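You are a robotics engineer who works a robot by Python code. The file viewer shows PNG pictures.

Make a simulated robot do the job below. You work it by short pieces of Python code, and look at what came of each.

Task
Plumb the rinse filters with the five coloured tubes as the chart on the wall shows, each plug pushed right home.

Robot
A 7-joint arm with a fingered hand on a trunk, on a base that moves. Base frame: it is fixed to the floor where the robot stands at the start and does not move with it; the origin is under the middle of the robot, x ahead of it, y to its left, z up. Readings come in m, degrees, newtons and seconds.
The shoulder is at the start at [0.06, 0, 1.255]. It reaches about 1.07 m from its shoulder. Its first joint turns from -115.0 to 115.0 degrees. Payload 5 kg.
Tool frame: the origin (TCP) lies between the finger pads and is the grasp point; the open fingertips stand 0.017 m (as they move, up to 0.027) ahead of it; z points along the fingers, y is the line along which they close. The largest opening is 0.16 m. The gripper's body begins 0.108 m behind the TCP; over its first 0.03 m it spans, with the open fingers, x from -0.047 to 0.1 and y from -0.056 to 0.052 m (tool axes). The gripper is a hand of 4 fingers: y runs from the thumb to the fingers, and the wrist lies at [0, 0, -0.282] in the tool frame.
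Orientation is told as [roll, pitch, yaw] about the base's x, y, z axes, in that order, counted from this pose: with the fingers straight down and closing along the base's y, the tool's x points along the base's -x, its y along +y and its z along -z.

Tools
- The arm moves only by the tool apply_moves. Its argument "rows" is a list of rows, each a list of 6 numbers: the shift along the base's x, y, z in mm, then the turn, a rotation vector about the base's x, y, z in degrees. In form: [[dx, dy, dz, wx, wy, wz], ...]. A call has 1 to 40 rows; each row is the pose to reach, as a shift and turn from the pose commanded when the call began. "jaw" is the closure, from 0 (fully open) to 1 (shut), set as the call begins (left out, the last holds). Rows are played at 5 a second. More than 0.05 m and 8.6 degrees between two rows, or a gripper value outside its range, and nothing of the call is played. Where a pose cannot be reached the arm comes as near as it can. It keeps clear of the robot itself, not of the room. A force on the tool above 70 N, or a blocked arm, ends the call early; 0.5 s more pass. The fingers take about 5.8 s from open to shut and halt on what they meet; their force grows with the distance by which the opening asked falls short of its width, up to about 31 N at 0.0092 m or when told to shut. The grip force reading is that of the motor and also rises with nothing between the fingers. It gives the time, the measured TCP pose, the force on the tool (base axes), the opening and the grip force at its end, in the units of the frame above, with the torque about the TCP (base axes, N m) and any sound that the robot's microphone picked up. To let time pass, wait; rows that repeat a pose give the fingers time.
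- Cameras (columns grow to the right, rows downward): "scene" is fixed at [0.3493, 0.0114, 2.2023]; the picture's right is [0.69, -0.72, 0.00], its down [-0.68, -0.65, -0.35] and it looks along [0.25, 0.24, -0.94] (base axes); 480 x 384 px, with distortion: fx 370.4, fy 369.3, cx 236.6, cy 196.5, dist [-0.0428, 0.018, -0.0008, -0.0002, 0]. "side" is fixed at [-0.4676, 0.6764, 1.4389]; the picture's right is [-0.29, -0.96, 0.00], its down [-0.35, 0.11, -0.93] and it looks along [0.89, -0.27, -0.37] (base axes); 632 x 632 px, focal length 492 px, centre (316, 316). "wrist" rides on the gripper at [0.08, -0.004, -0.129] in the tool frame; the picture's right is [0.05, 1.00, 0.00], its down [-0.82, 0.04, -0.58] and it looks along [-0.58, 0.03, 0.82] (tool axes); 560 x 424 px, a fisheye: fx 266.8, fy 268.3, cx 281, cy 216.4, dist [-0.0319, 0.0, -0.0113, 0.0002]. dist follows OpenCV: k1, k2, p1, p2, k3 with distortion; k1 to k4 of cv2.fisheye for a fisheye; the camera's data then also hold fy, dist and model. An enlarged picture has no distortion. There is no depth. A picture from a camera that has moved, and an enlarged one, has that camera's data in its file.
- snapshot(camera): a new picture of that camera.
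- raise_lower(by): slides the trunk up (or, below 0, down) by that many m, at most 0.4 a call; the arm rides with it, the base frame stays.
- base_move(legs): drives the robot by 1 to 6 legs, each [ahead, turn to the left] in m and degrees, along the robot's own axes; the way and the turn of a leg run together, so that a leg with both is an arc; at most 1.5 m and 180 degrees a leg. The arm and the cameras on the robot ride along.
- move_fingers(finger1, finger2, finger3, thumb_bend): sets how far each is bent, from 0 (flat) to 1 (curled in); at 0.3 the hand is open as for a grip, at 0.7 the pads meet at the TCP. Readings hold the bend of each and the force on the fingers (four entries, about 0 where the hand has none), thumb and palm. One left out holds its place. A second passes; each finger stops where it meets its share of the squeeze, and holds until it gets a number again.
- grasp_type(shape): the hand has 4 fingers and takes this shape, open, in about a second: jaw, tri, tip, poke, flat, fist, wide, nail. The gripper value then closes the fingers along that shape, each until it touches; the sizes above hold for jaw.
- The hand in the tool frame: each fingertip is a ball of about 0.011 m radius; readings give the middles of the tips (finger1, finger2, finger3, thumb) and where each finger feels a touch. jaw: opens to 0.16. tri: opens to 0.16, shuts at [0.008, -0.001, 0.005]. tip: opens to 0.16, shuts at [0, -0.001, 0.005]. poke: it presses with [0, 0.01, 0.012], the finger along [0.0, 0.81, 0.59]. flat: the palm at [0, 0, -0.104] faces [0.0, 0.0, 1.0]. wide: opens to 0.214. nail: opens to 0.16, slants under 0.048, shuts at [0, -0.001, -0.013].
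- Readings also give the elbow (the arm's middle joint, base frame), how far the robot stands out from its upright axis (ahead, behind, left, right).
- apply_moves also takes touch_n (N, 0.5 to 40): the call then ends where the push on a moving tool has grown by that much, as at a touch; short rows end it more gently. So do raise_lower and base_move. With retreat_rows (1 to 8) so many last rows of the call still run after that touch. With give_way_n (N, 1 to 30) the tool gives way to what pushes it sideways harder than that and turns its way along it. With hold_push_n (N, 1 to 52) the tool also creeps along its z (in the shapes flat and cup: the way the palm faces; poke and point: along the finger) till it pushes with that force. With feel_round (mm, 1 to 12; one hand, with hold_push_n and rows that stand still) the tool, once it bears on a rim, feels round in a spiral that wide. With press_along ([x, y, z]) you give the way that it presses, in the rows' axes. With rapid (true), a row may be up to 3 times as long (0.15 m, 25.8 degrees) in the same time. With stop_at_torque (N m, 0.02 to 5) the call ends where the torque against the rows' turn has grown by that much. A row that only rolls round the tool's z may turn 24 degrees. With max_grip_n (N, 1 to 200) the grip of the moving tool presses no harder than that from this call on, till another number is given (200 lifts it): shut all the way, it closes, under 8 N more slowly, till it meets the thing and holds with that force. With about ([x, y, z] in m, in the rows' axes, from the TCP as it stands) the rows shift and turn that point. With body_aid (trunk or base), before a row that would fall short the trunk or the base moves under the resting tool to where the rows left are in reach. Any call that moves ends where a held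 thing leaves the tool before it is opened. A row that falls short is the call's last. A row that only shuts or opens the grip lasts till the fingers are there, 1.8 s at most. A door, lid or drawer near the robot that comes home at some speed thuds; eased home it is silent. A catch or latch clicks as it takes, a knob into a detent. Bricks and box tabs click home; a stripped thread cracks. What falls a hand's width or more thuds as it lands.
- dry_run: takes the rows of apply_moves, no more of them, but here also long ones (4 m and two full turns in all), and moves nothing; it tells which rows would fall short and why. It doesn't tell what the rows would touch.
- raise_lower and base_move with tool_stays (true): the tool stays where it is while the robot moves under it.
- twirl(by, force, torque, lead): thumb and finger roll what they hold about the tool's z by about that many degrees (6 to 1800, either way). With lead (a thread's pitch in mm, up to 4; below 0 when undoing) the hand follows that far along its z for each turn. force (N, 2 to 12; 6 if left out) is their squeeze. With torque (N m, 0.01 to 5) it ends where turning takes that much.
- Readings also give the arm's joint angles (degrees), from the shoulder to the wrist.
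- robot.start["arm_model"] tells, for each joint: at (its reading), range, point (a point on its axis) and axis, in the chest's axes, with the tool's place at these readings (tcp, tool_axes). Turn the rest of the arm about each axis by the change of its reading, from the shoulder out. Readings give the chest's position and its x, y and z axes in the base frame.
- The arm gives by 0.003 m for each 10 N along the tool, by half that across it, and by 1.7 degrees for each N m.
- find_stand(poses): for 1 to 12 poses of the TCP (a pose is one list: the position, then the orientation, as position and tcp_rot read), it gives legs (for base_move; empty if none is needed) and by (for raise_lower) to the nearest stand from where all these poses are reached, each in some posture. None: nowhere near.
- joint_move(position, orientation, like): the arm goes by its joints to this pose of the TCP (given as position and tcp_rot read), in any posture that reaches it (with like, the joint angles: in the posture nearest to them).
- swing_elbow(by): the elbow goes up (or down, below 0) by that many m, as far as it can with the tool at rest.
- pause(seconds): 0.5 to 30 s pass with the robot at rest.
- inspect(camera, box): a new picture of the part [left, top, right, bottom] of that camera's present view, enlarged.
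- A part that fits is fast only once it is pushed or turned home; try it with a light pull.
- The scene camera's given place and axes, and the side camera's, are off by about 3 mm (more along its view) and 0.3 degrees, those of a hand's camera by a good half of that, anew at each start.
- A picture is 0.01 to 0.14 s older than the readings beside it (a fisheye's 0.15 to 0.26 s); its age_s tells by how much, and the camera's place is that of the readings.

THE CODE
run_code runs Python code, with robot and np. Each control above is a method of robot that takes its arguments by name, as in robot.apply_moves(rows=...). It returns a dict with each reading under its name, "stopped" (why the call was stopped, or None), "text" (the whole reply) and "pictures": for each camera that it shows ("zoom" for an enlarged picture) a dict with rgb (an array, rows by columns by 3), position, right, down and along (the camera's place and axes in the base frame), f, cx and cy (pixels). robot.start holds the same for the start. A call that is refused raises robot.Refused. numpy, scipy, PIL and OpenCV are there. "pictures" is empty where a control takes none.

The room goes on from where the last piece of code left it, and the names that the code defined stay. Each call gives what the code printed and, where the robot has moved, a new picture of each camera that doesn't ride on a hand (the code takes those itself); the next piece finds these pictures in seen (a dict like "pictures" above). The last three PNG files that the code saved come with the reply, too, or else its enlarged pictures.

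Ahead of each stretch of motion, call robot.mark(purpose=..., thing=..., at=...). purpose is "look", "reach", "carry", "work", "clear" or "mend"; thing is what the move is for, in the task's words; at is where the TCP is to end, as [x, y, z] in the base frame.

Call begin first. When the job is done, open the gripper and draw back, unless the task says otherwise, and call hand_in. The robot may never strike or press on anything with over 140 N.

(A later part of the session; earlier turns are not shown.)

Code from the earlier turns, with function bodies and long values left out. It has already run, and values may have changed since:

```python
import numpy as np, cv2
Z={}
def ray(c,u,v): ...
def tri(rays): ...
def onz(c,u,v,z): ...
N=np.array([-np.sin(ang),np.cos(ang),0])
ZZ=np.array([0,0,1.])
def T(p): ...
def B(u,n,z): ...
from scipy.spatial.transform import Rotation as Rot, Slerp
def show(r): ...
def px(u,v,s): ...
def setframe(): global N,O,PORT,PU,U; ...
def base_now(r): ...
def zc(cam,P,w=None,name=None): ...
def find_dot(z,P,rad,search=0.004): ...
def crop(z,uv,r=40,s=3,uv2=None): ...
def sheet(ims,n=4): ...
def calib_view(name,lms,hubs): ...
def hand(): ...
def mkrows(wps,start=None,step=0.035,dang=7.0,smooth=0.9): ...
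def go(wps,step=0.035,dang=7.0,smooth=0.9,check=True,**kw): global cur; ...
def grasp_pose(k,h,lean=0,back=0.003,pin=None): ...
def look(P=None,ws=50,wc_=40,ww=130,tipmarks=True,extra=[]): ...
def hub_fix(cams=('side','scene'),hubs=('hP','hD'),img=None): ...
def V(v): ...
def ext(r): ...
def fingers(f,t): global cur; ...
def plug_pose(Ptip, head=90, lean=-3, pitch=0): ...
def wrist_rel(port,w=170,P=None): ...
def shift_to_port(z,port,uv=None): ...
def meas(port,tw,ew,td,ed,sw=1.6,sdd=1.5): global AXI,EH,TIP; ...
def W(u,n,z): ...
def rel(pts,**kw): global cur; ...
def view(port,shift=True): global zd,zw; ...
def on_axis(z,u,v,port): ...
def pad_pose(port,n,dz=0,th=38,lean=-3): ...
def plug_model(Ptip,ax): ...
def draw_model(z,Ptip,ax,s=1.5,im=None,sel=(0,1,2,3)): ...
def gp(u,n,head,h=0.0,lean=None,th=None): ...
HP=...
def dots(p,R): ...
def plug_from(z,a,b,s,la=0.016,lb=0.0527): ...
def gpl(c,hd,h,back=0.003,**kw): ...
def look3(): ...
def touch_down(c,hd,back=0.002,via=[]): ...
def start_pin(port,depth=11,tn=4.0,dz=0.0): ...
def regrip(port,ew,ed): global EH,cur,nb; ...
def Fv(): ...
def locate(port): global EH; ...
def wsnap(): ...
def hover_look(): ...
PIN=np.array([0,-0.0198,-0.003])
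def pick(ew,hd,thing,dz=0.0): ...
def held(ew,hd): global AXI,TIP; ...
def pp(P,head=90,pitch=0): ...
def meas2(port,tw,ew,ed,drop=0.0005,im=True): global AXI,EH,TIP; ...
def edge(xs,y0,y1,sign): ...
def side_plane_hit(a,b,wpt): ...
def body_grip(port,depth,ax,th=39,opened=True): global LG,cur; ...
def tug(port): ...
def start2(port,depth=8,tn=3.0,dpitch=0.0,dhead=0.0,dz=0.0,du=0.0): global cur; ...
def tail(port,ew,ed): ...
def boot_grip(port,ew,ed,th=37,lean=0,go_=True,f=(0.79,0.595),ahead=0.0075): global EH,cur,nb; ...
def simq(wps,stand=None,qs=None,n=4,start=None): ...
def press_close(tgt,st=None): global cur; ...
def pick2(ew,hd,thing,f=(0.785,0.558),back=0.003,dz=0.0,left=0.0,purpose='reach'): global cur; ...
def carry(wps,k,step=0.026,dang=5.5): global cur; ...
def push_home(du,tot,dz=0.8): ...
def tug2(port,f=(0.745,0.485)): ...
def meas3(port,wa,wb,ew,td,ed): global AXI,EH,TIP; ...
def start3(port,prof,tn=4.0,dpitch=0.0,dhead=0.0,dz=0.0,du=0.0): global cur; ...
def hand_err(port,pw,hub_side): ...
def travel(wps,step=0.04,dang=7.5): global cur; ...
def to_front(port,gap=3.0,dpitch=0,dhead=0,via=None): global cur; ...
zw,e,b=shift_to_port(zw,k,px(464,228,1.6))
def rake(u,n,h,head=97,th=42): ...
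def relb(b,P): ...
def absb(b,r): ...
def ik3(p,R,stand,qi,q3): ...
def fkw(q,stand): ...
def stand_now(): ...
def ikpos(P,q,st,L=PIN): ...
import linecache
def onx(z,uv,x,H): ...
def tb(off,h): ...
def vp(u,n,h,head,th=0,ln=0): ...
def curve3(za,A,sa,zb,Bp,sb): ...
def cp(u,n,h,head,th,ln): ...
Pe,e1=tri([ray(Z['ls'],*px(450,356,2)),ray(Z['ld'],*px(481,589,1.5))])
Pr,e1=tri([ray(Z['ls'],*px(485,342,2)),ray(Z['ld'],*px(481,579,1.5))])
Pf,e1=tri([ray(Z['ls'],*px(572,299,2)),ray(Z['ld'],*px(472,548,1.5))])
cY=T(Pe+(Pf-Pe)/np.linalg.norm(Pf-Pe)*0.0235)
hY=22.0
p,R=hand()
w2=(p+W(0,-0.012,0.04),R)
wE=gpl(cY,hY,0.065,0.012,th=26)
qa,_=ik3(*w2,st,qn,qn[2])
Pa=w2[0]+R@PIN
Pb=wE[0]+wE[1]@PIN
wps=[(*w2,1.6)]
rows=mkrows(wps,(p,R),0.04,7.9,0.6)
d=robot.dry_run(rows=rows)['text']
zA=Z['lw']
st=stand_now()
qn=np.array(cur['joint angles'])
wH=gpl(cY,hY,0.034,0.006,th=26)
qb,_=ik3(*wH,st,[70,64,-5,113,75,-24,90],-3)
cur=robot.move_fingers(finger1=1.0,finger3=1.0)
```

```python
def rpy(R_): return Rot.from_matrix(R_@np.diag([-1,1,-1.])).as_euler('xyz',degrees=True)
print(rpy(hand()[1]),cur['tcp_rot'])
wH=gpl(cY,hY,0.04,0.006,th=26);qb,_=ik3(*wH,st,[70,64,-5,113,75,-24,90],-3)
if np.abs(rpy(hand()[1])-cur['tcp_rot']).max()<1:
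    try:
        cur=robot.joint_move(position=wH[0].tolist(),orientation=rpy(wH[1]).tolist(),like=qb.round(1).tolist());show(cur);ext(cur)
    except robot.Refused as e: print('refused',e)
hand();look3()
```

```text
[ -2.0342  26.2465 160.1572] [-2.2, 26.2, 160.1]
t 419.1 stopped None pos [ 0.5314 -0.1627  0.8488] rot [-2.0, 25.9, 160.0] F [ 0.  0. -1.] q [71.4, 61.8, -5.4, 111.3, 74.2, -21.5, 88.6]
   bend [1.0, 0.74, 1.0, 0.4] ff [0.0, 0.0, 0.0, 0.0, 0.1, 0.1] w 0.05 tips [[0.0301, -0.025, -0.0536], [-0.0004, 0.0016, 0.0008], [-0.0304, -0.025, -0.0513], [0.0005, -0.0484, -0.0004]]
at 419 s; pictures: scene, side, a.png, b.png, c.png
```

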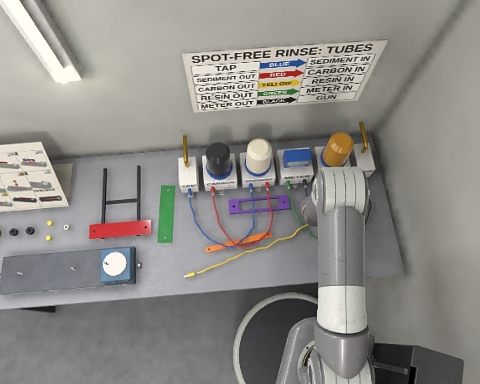

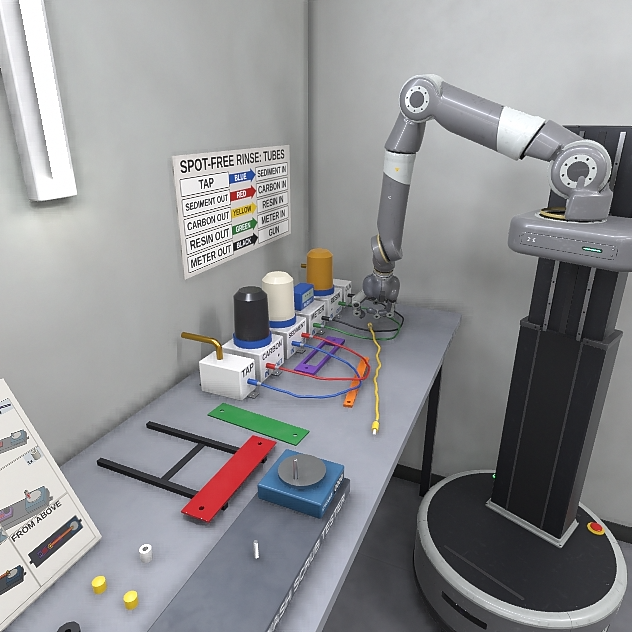

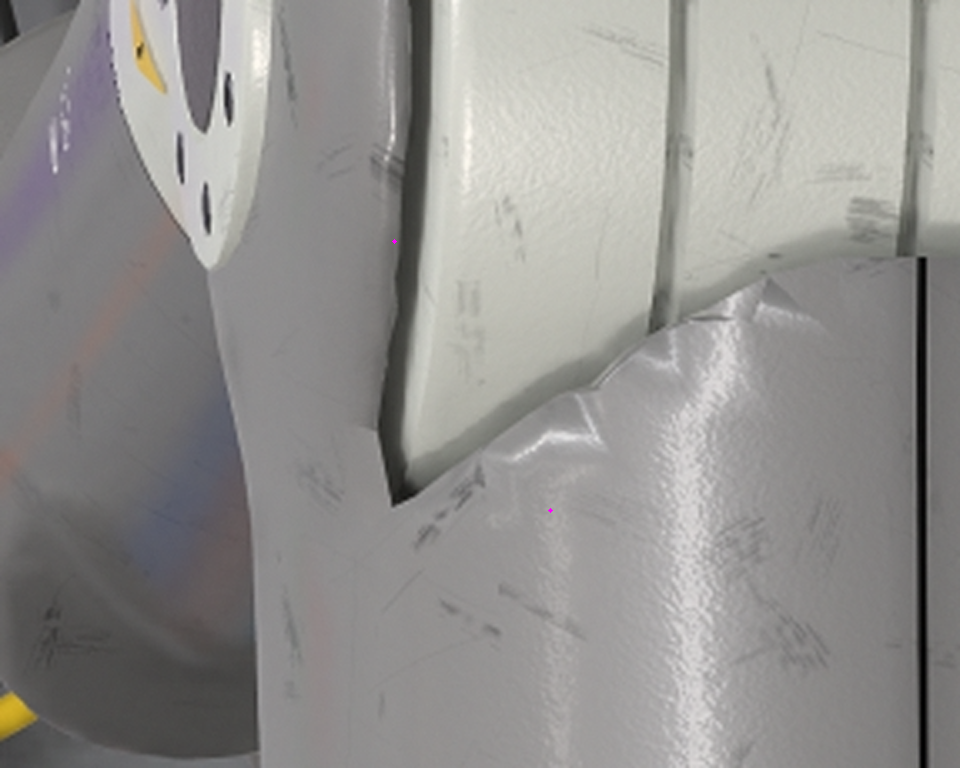

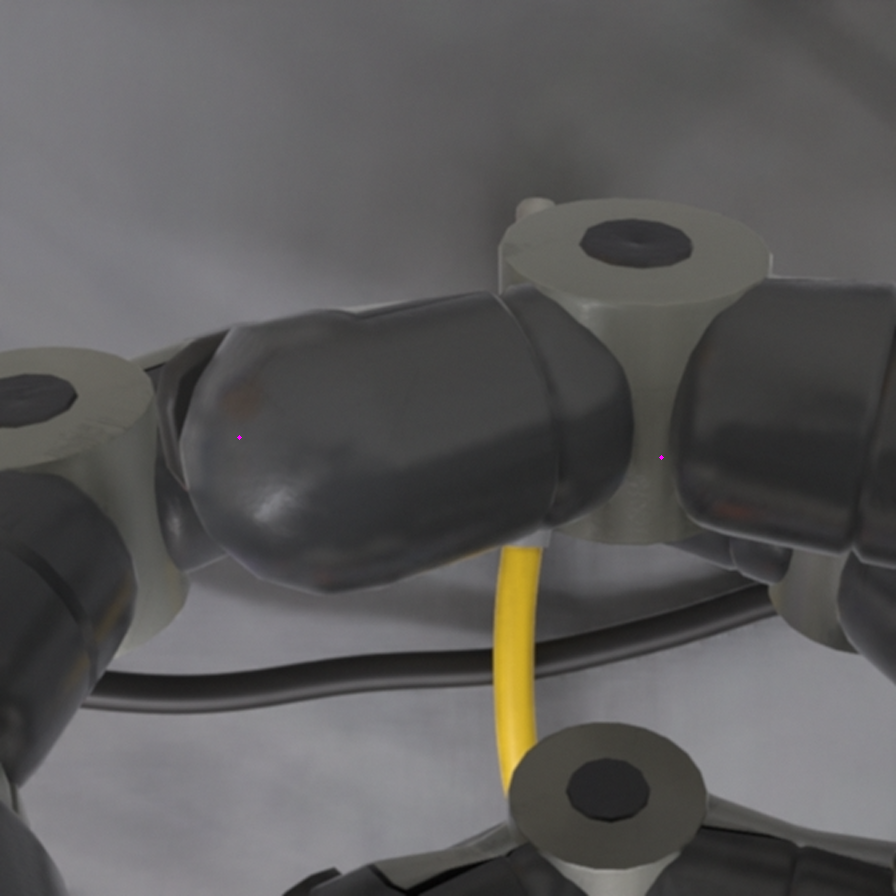

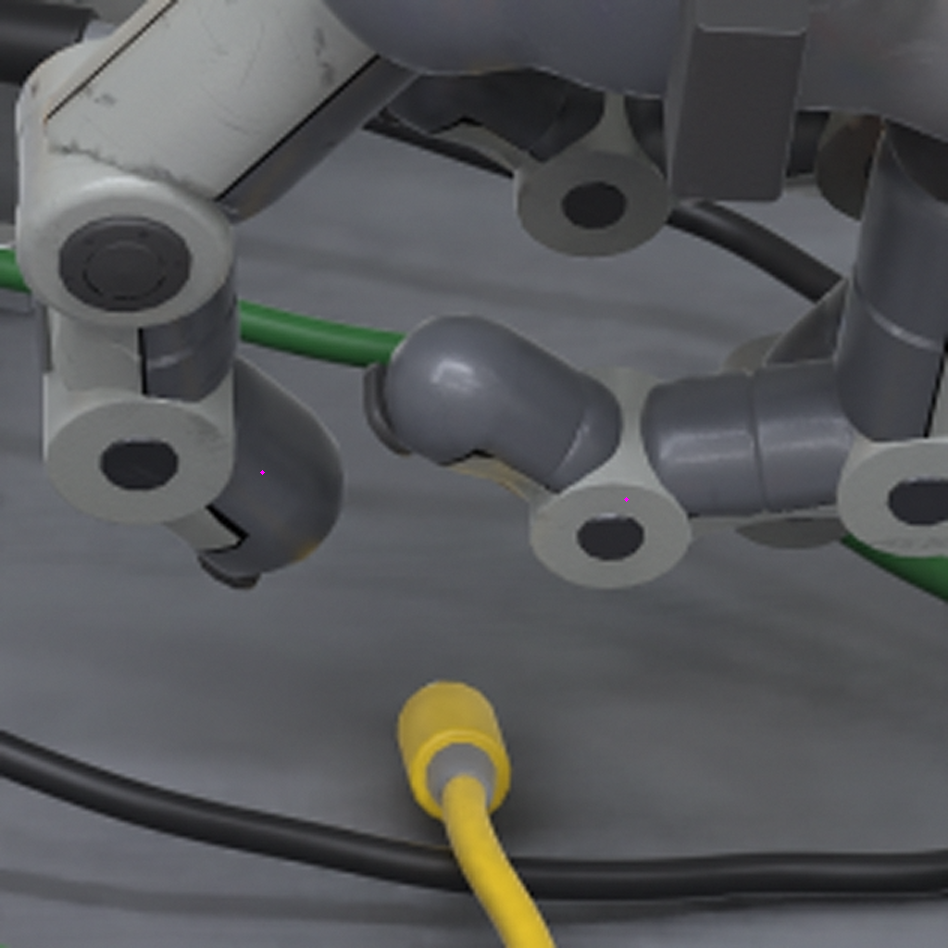

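```python
e=T(onz(Z['lw'],*px(522,543,1.6),Pe[2]));t_=T(onz(Z['lw'],*px(536,203,1.6),0.8035));print(e,t_,np.degrees(np.arctan2(*(t_-e)[1::-1])))
hd=22.0;a=np.radians(hd);c=e+0.0232*np.array([np.cos(a),np.sin(a),0])+0.002*np.array([-np.sin(a),np.cos(a),0])
k='RI'
cur=robot.apply_moves(rows=mkrows([(*gpl(c,hd,0.018,0.005,th=28),0.6),gpl(c,hd,0.006,0.005,th=28),(*gpl(c,hd,-0.0026,0.005,th=28),1.4)],Z['lw']['H'],step=0.0055,smooth=0.5),touch_n=16);show(cur);ext(cur)
hand();look3();p,R=hand();print(T(p+R@PIN))
```

```text
[ 0.508  -0.1529  0.8123] [ 0.5553 -0.1339  0.8035] 21.92232350209172
t 421.7 stopped None pos [ 0.5362 -0.1617  0.8118] rot [-2.6, 28.3, 160.6] F [ 1.1777 -3.3456 14.7   ] q [73.0, 68.0, -3.1, 108.0, 67.7, -27.5, 97.3]
   bend [1.0, 0.75, 1.0, 0.47] ff [0.0, 14.5, 0.1, 0.0, 0.1, 0.0] w 0.0445 tips [[0.0301, -0.025, -0.0536], [0.0001, -0.0014, -0.0023], [-0.0304, -0.025, -0.0513], [0.0003, -0.0402, -0.0055]]
   ['touch: [-, [-0.0061, -0.0057, 0.0102], -, -]']
[ 0.5268 -0.1449  0.8145]
at 422 s; pictures: scene, side, a.png, b.png, c.png
```

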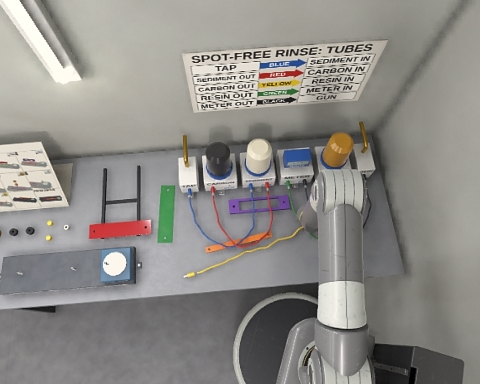

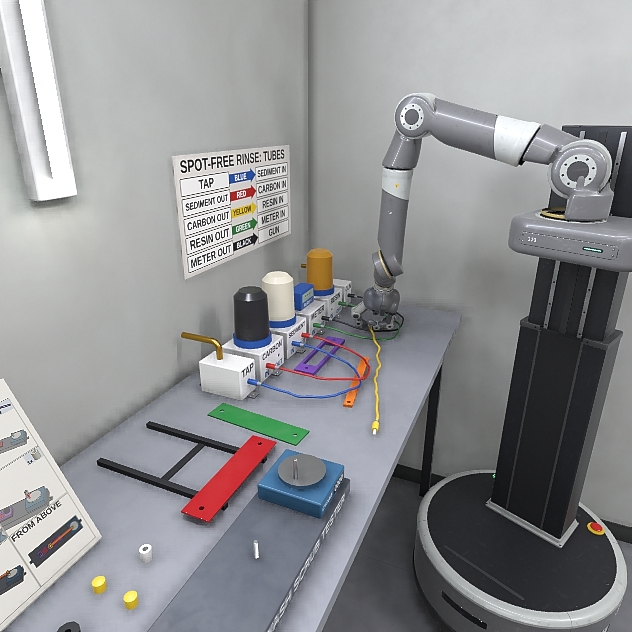

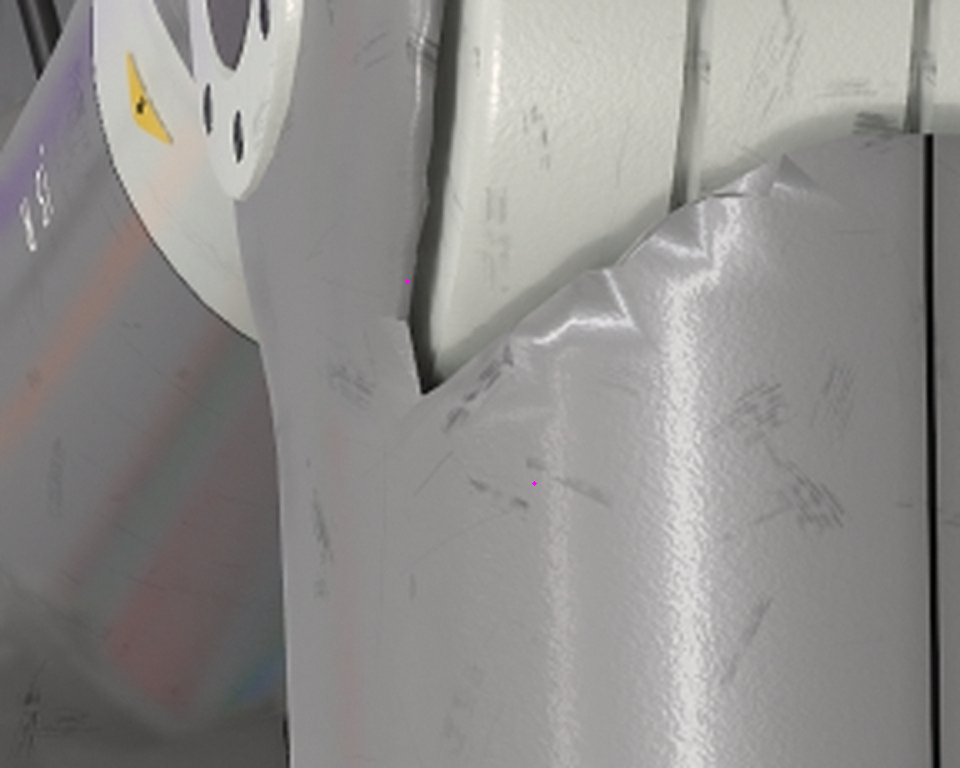

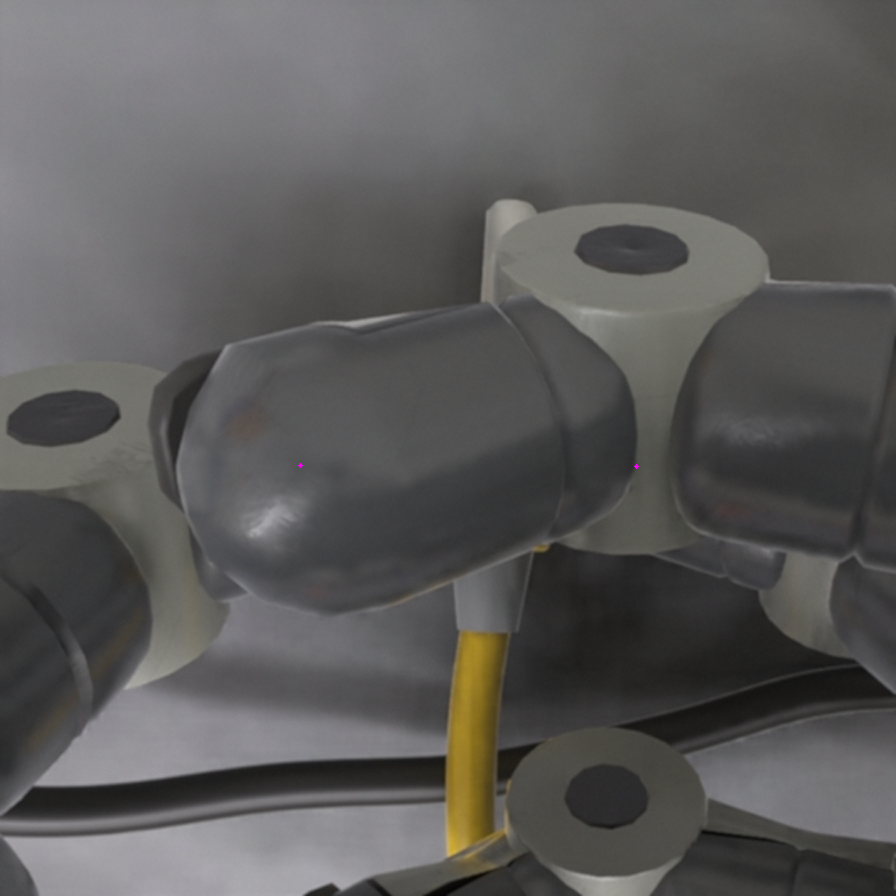

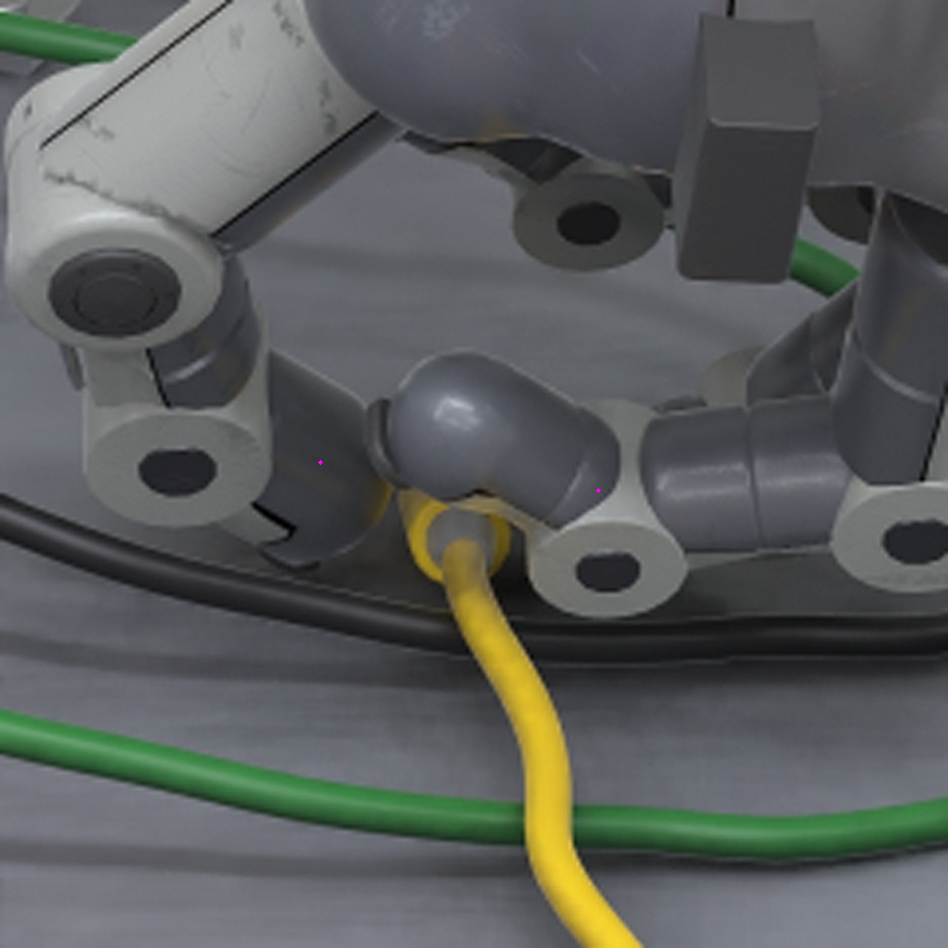

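```python
fingers(0.776,0.571)
hand();look3();p,R=hand();print(T(p+R@PIN))
```

```text
t 422.6 stopped None pos [ 0.5334 -0.1579  0.8102] rot [-3.1, 28.2, 160.4] F [-1.5003  2.8016 12.9   ] q [73.3, 68.1, -2.7, 107.8, 66.9, -27.8, 98.0]
   bend [1.0, 0.75, 1.0, 0.57] ff [0.1, 9.6, 0.0, 0.0, 21.3, 0.1] w 0.0419 tips [[0.0301, -0.025, -0.0536], [0.0005, 0.0012, -0.0035], [-0.0304, -0.025, -0.0513], [0.001, -0.0283, -0.0048]]
   ['mean force: [0.84, 1.02, 12.7]', 'touch: [-, [-0.0012, -0.0057, -0.0006], -, [-0.0055, -0.0214, 0.0042]]']
   gf 15.2
[ 0.5246 -0.1394  0.8128]
at 423 s; pictures: scene, side, a.png, b.png, c.png
```

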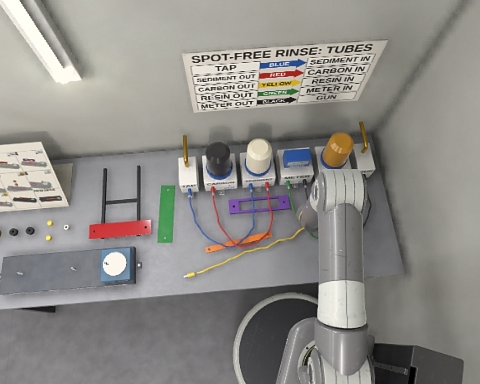

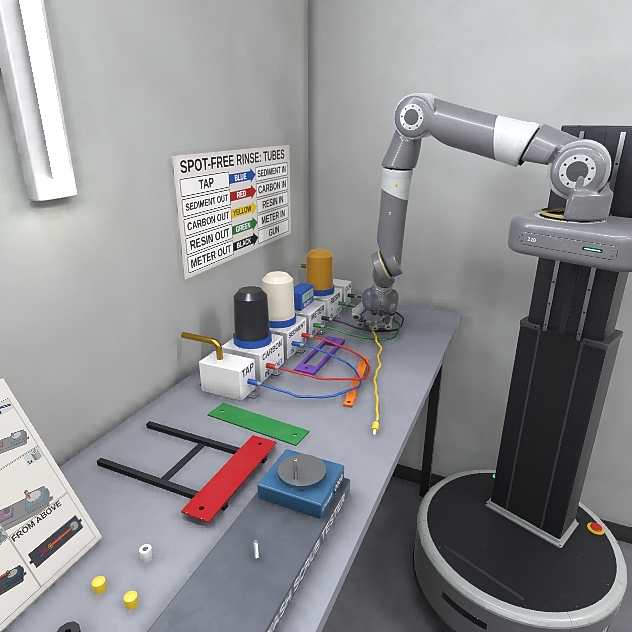

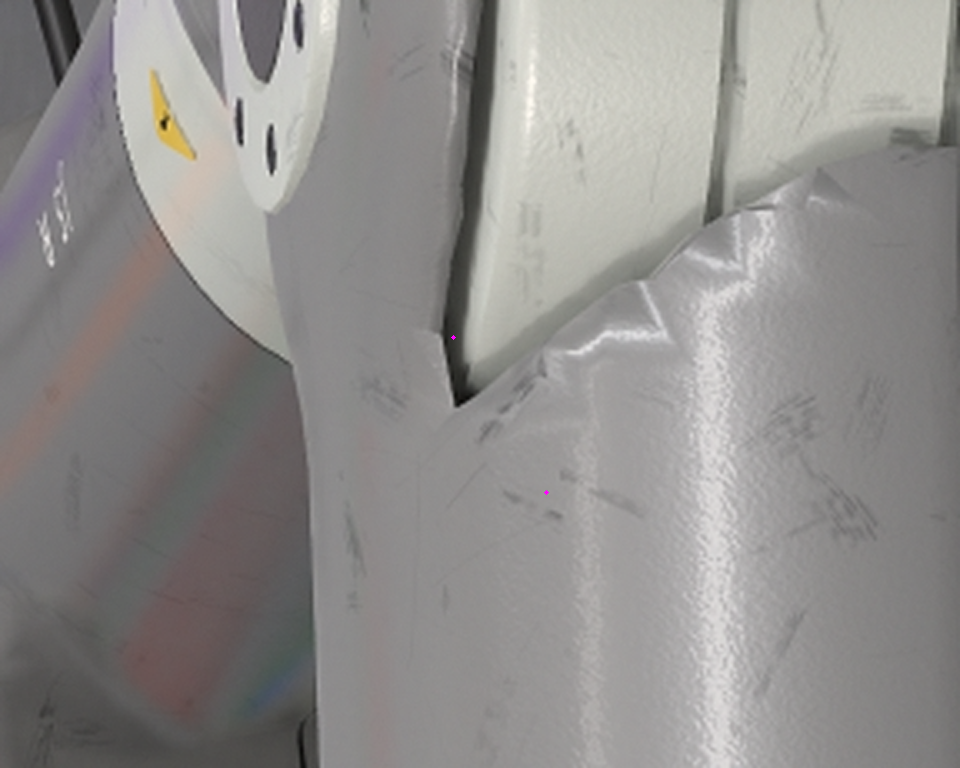

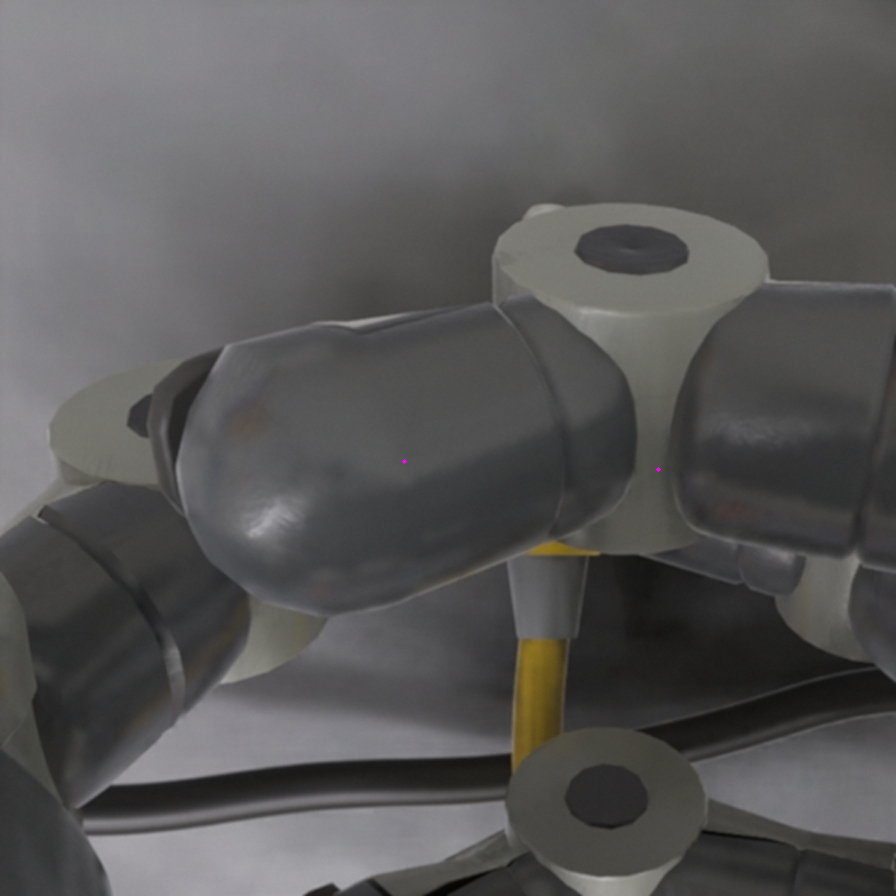

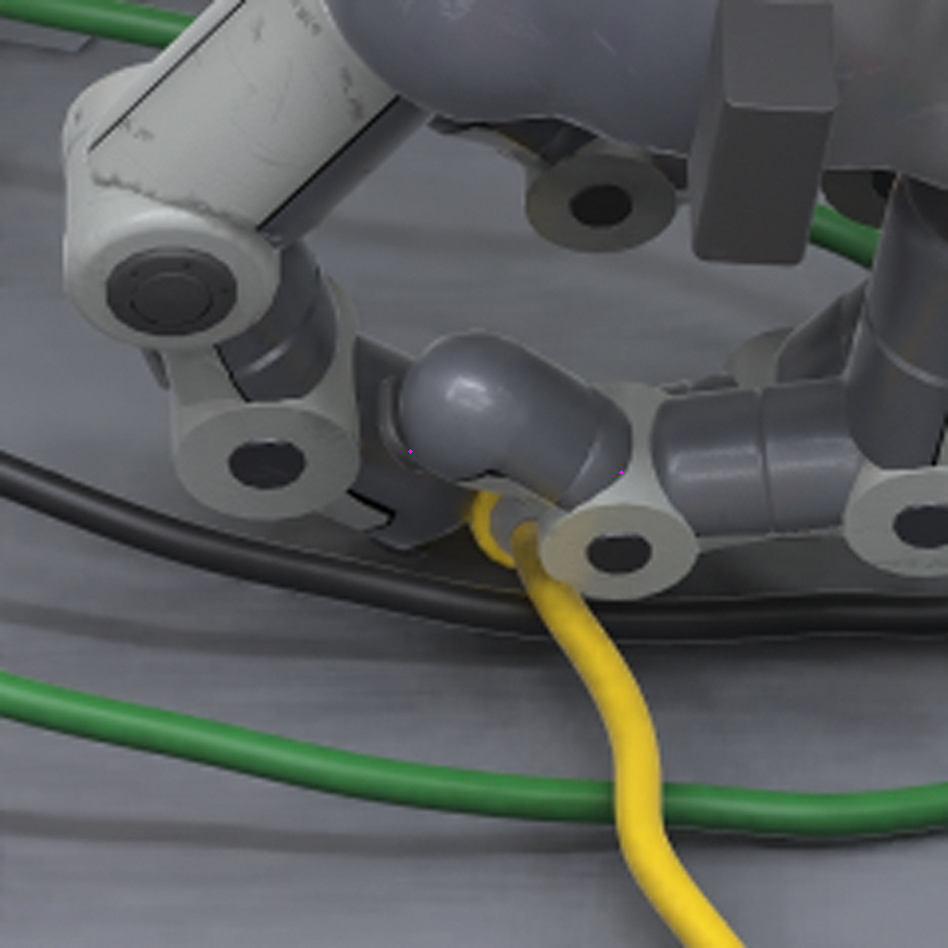

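```python
p,R=Z['lw']['H'];Pe_=onz(Z['lw'],*px(547,638,1.6),0.8120);Pt_=onz(Z['lw'],*px(547,212,1.6),0.8035);print(T(Pe_),T(Pt_),np.linalg.norm(Pt_-Pe_))
ax=(Pt_-Pe_)/np.linalg.norm(Pt_-Pe_);TIP=R.T@(Pe_+0.0527*ax-p);AXI=R.T@ax;print(TIP,AXI)
robot.mark(purpose='carry',thing='yellow tube plug to RESIN IN',at=pp(PORT[k]+0.006*N)[0].tolist())
carry([(p+0.016*ZZ,R,3.5),pp(B(0.562,-0.10,0.838),42,-4),pp(B(0.553,-0.055,0.842),68),(*pp(PORT[k]-0.012*N),1.5)],k)
hand();view(k)
```

```text
[ 0.5088 -0.1554  0.812 ] [ 0.5549 -0.1333  0.8035] 0.051768283278308964
[ 0.0231 -0.0134  0.0199] [ 0.7881 -0.0432  0.614 ]
19 every row is in reach
fingertips at the last pose, as now bent (base frame): [[0.973, 0.135, 0.905], [0.995, 0.123, 0.846], [0.94, 0.102, 0.868], [0.973, 0.142, 0.849]]
t 426.8 stopped None pos [ 0.5563 -0.0456  0.8448] rot [-2.6, 37.3, -135.3] F [ 0.7255  0.2315 -0.4   ] q [101.7, 68.8, 10.4, 101.4, -17.3, -27.7, 92.7]
   bend [1.0, 0.75, 1.0, 0.58] ff [0.1, 10.5, 0.0, 0.0, 10.9, 0.0] w 0.0424 tips [[0.0301, -0.025, -0.0536], [0.0005, 0.0015, -0.0028], [-0.0304, -0.025, -0.0513], [0.0001, -0.0275, -0.0042]]
   ['touch: [-, [-0.0009, -0.0064, -0.001], -, [-0.0015, -0.0178, -0.0011]]']
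shift [0.6486 0.3698 0.0967]
shift [0.6434 0.3756 0.0993]
at 432 s; pictures: scene, side, a.png, b.png
```

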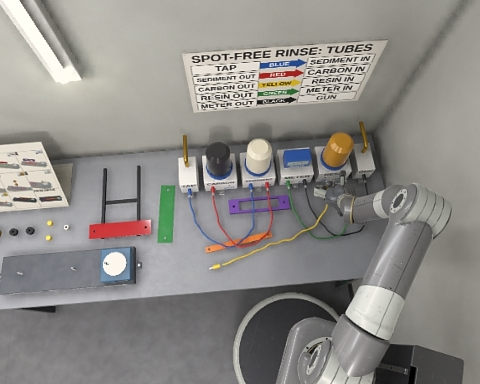

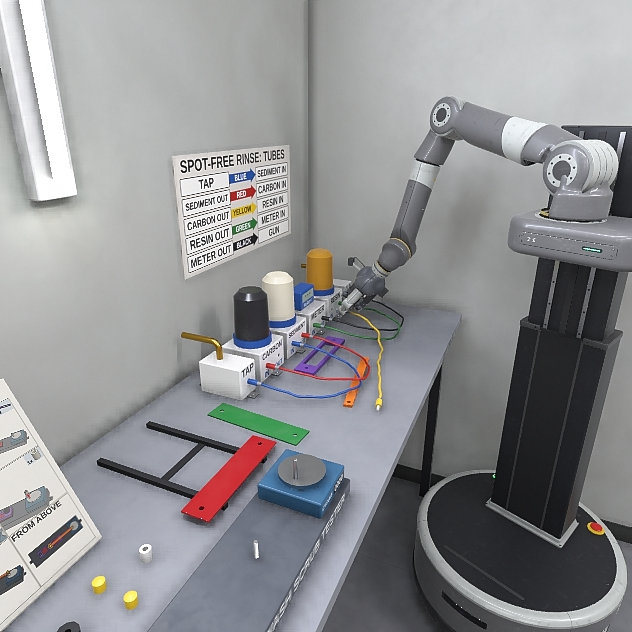

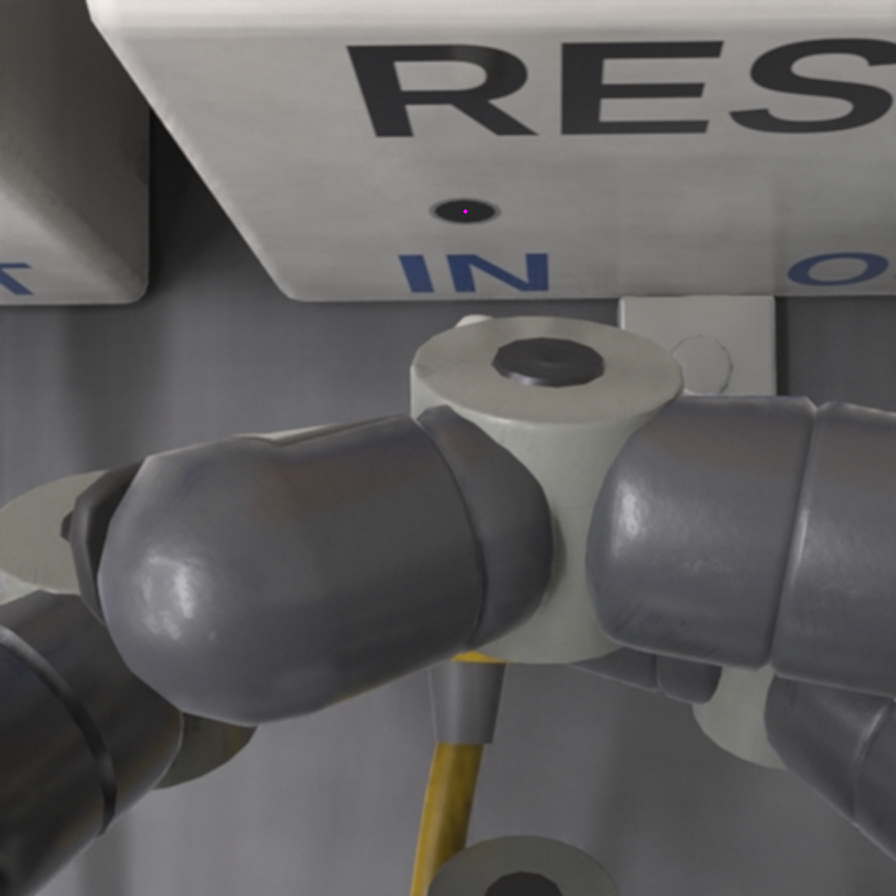

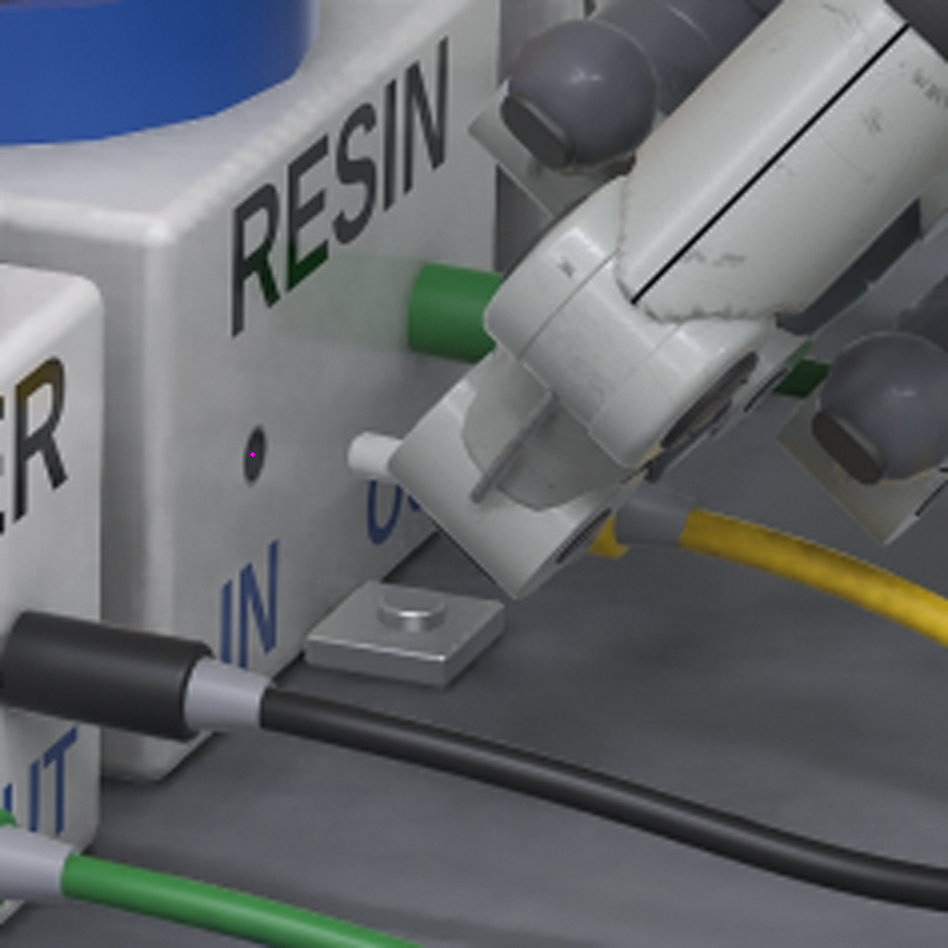

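```python
meas(k,(476,321),(462,742),(354,455),(689,528))
```

```text
tip-port mm [  1.4778 -14.7136   1.7746] len 0.05184891382106726 head 87.40567796610648 pitch 2.2089677541589454 res 0.00017097278605574272 0.00020465958032122585
TIP [ 0.0223 -0.012   0.0205] AXI [ 0.817  -0.0056  0.5766] theta 35.21319692676352
at 432 s; pictures: none, as the robot has not moved
```

```python
to_front(k,3.2,-1.8,2.6)
```

```text
t 436.4 stopped None pos [ 0.5559 -0.0331  0.8442] rot [-2.7, 35.9, -132.8] F [-0.3577 -0.0452 -0.3   ] q [103.0, 69.5, 12.4, 98.1, -23.2, -22.0, 92.3]
   bend [1.0, 0.75, 1.0, 0.58] ff [0.0, 10.5, 0.0, 0.0, 10.8, 0.0] w 0.0424 tips [[0.0301, -0.025, -0.0536], [0.0005, 0.0015, -0.0028], [-0.0304, -0.025, -0.0513], [0.0001, -0.0275, -0.0042]]
   ['touch: [-, [-0.0015, -0.0064, -0.0015], -, [-0.0018, -0.0177, -0.001]]']
at 439 s; pictures: scene, side, a.png, b.png
```

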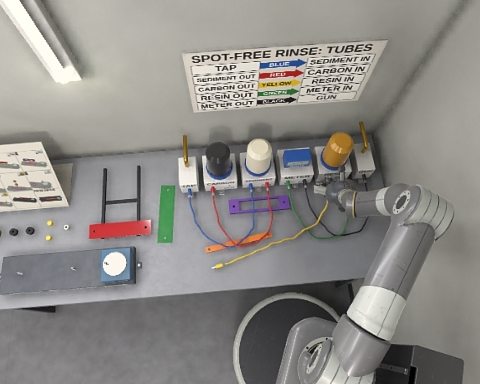

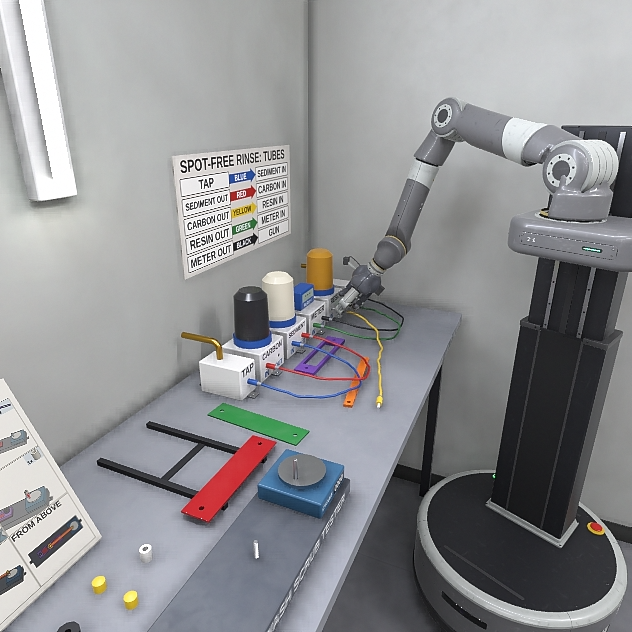

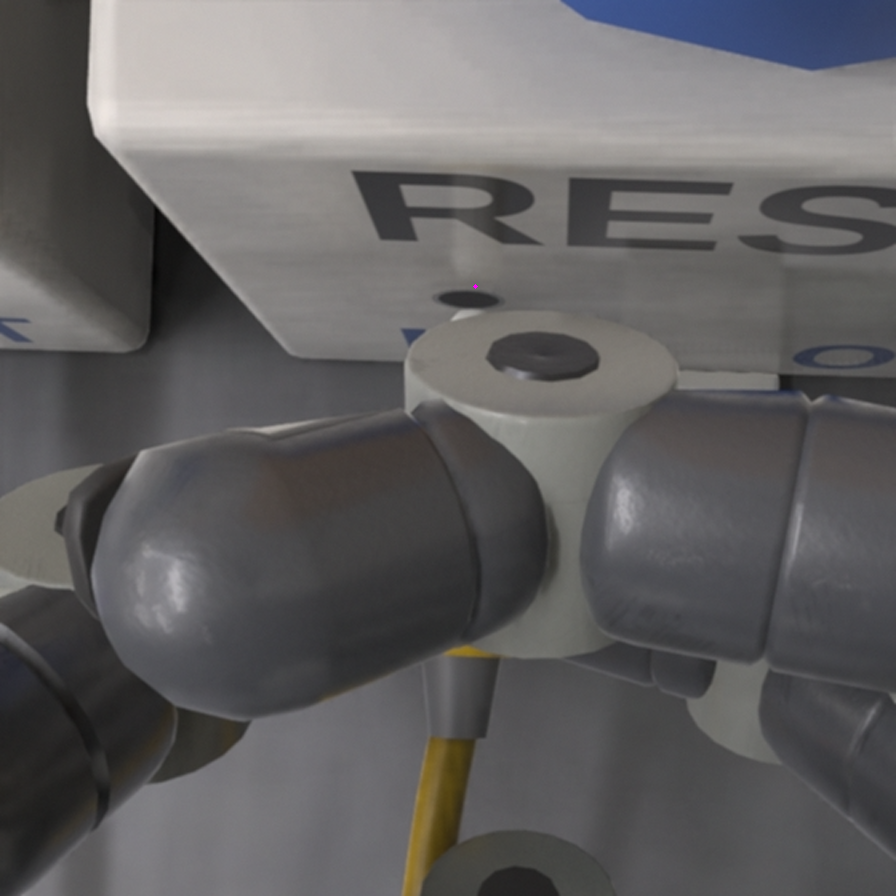

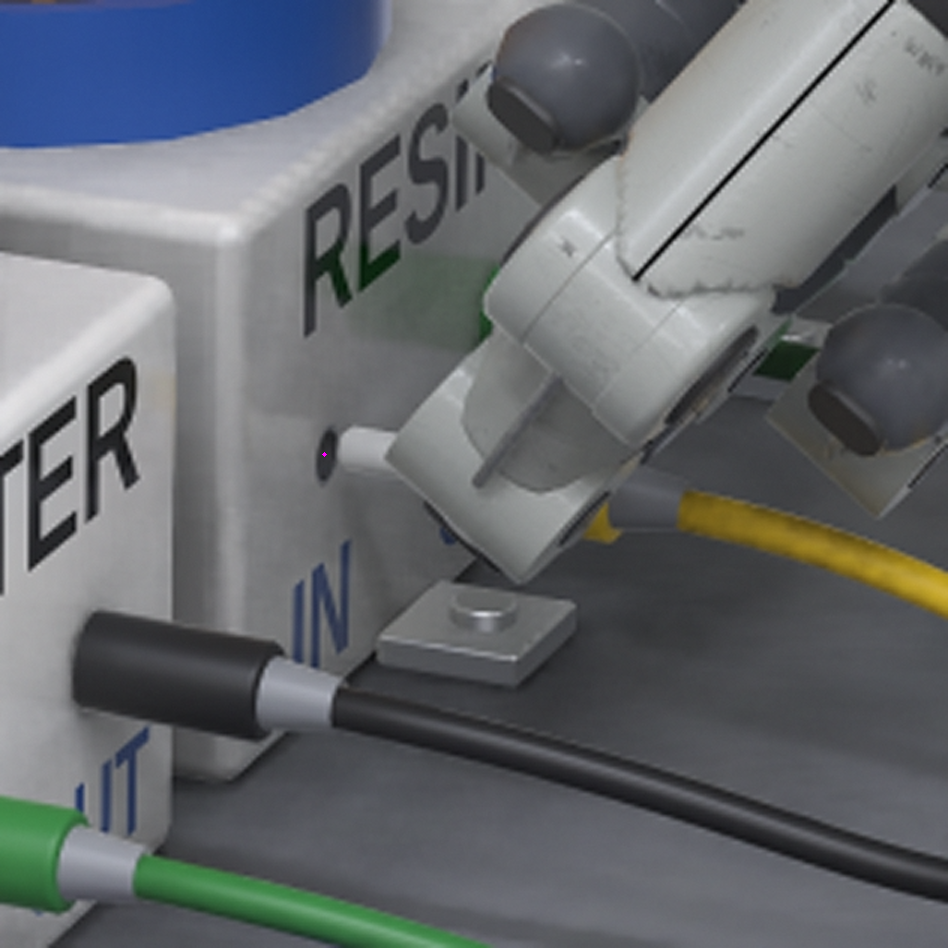

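```python
zw,e,b=shift_to_port(zw,k,px(468,299,1.6));meas(k,(473,315),(456,737),(343,449),(684,510))
robot.mark(purpose='work',thing='yellow tube plug into RESIN IN',at=(hand()[0]+0.0105*N).tolist())
rel([(-0.6,0.8,-0.8),(-0.7,2.5,-0.9),(-0.7,5,-0.8),(-0.7,8,-0.7),(-0.7,10.8,-0.6)],touch_n=5)
hand();hand();view(k,shift=False)
```

```text
tip-port mm [ 0.8019 -2.3694  0.9543] len 0.05211911076532171 head 89.50634388817163 pitch 0.9072606829388915 res 0.00012635904158295796 0.00016574573957542932
TIP [ 0.0223 -0.0117  0.0209] AXI [0.8181 0.0009 0.575 ] theta 35.102100483053796
t 444.3 stopped None pos [ 0.5542 -0.0253  0.8433] rot [-2.6, 35.7, -132.8] F [ 0.1444 -4.902   0.7   ] q [102.5, 70.1, 12.7, 96.4, -23.5, -20.5, 92.2]
   bend [1.0, 0.75, 1.0, 0.58] ff [0.0, 11.5, 0.0, 0.0, 11.6, 0.0] w 0.0426 tips [[0.0301, -0.025, -0.0536], [0.0, 0.0008, -0.0035], [-0.0304, -0.025, -0.0513], [0.0001, -0.0275, -0.0042]]
   ['touch: [-, [-0.0006, -0.0058, -0.0009], -, [-0.0018, -0.0176, -0.0013]]']
at 444 s; pictures: scene, side, a.png, b.png
```

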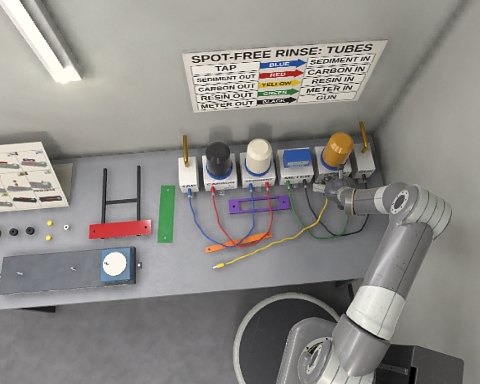

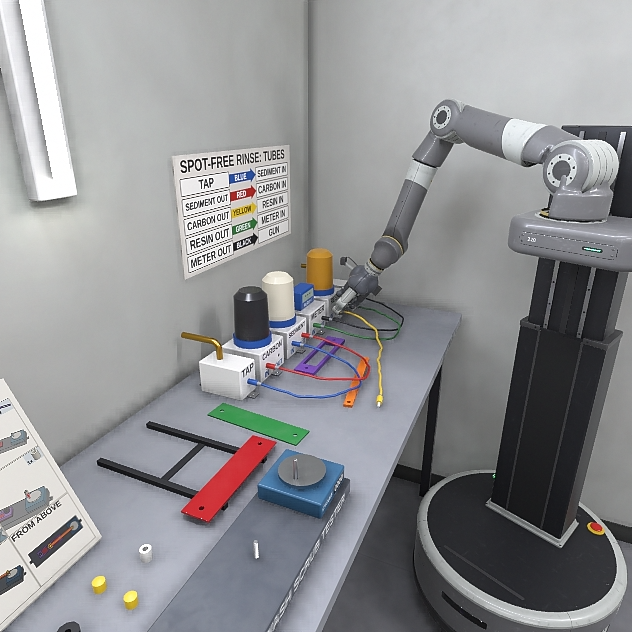

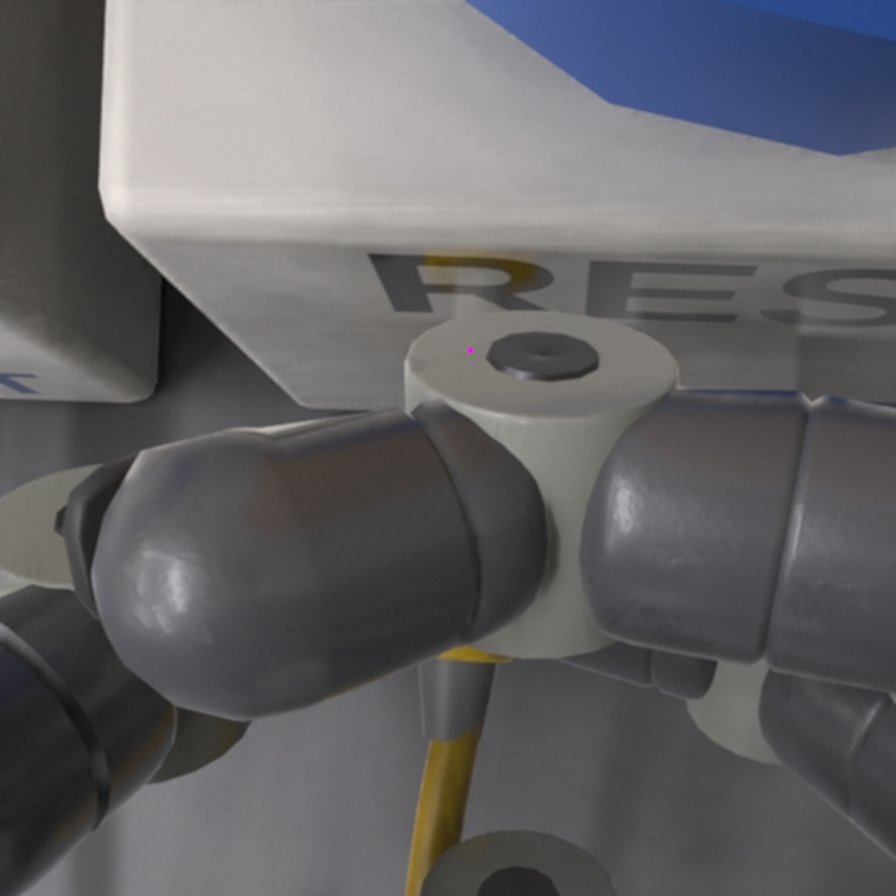

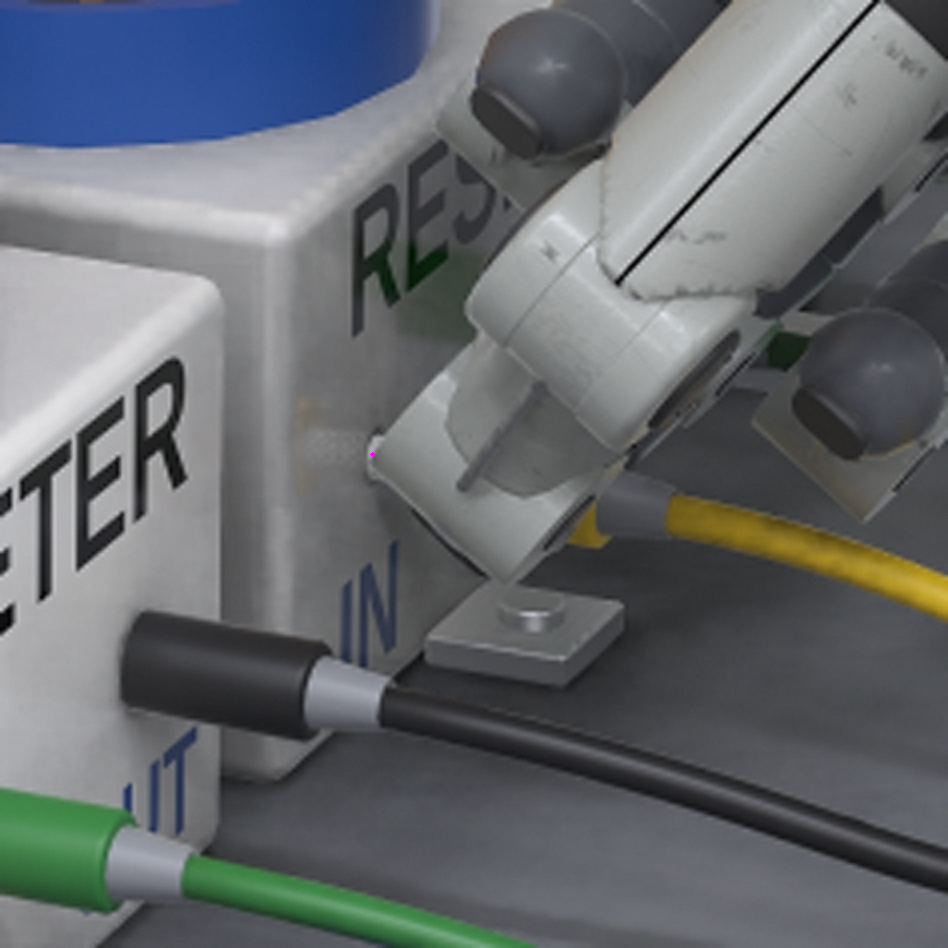

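```python
tail(k,(452,733),(673,515))
rel([(0.5,1,0.7),(0.7,2.5,1.1),(0.7,4,1.2)],touch_n=5)
hand();hand();view(k,shift=False)
```

```text
side only: depth 6.3141499294412355 sag -1.9163346585350238 pitch 2.4040290573326075
tri [  0.0345 -45.7635  -1.9076] 0.00012259476475649656 in hand [-0.0207 -0.0123 -0.0081] was [-0.0203 -0.0117 -0.009 ]
t 445.4 stopped None pos [ 0.5547 -0.021   0.8429] rot [-2.7, 35.6, -132.8] F [ 0.361  -4.8466 -0.7   ] q [102.6, 70.2, 13.1, 95.6, -24.0, -19.5, 92.1]
   bend [1.0, 0.75, 1.0, 0.58] ff [0.0, 11.2, 0.1, 0.1, 11.7, 0.0] w 0.0425 tips [[0.0301, -0.025, -0.0536], [0.0, 0.0008, -0.0035], [-0.0304, -0.025, -0.0513], [0.0001, -0.0275, -0.0042]]
   ['touch: [-, [-0.0012, -0.0064, -0.0007], -, [-0.0015, -0.018, -0.0016]]']
at 445 s; pictures: scene, side, a.png, b.png
```

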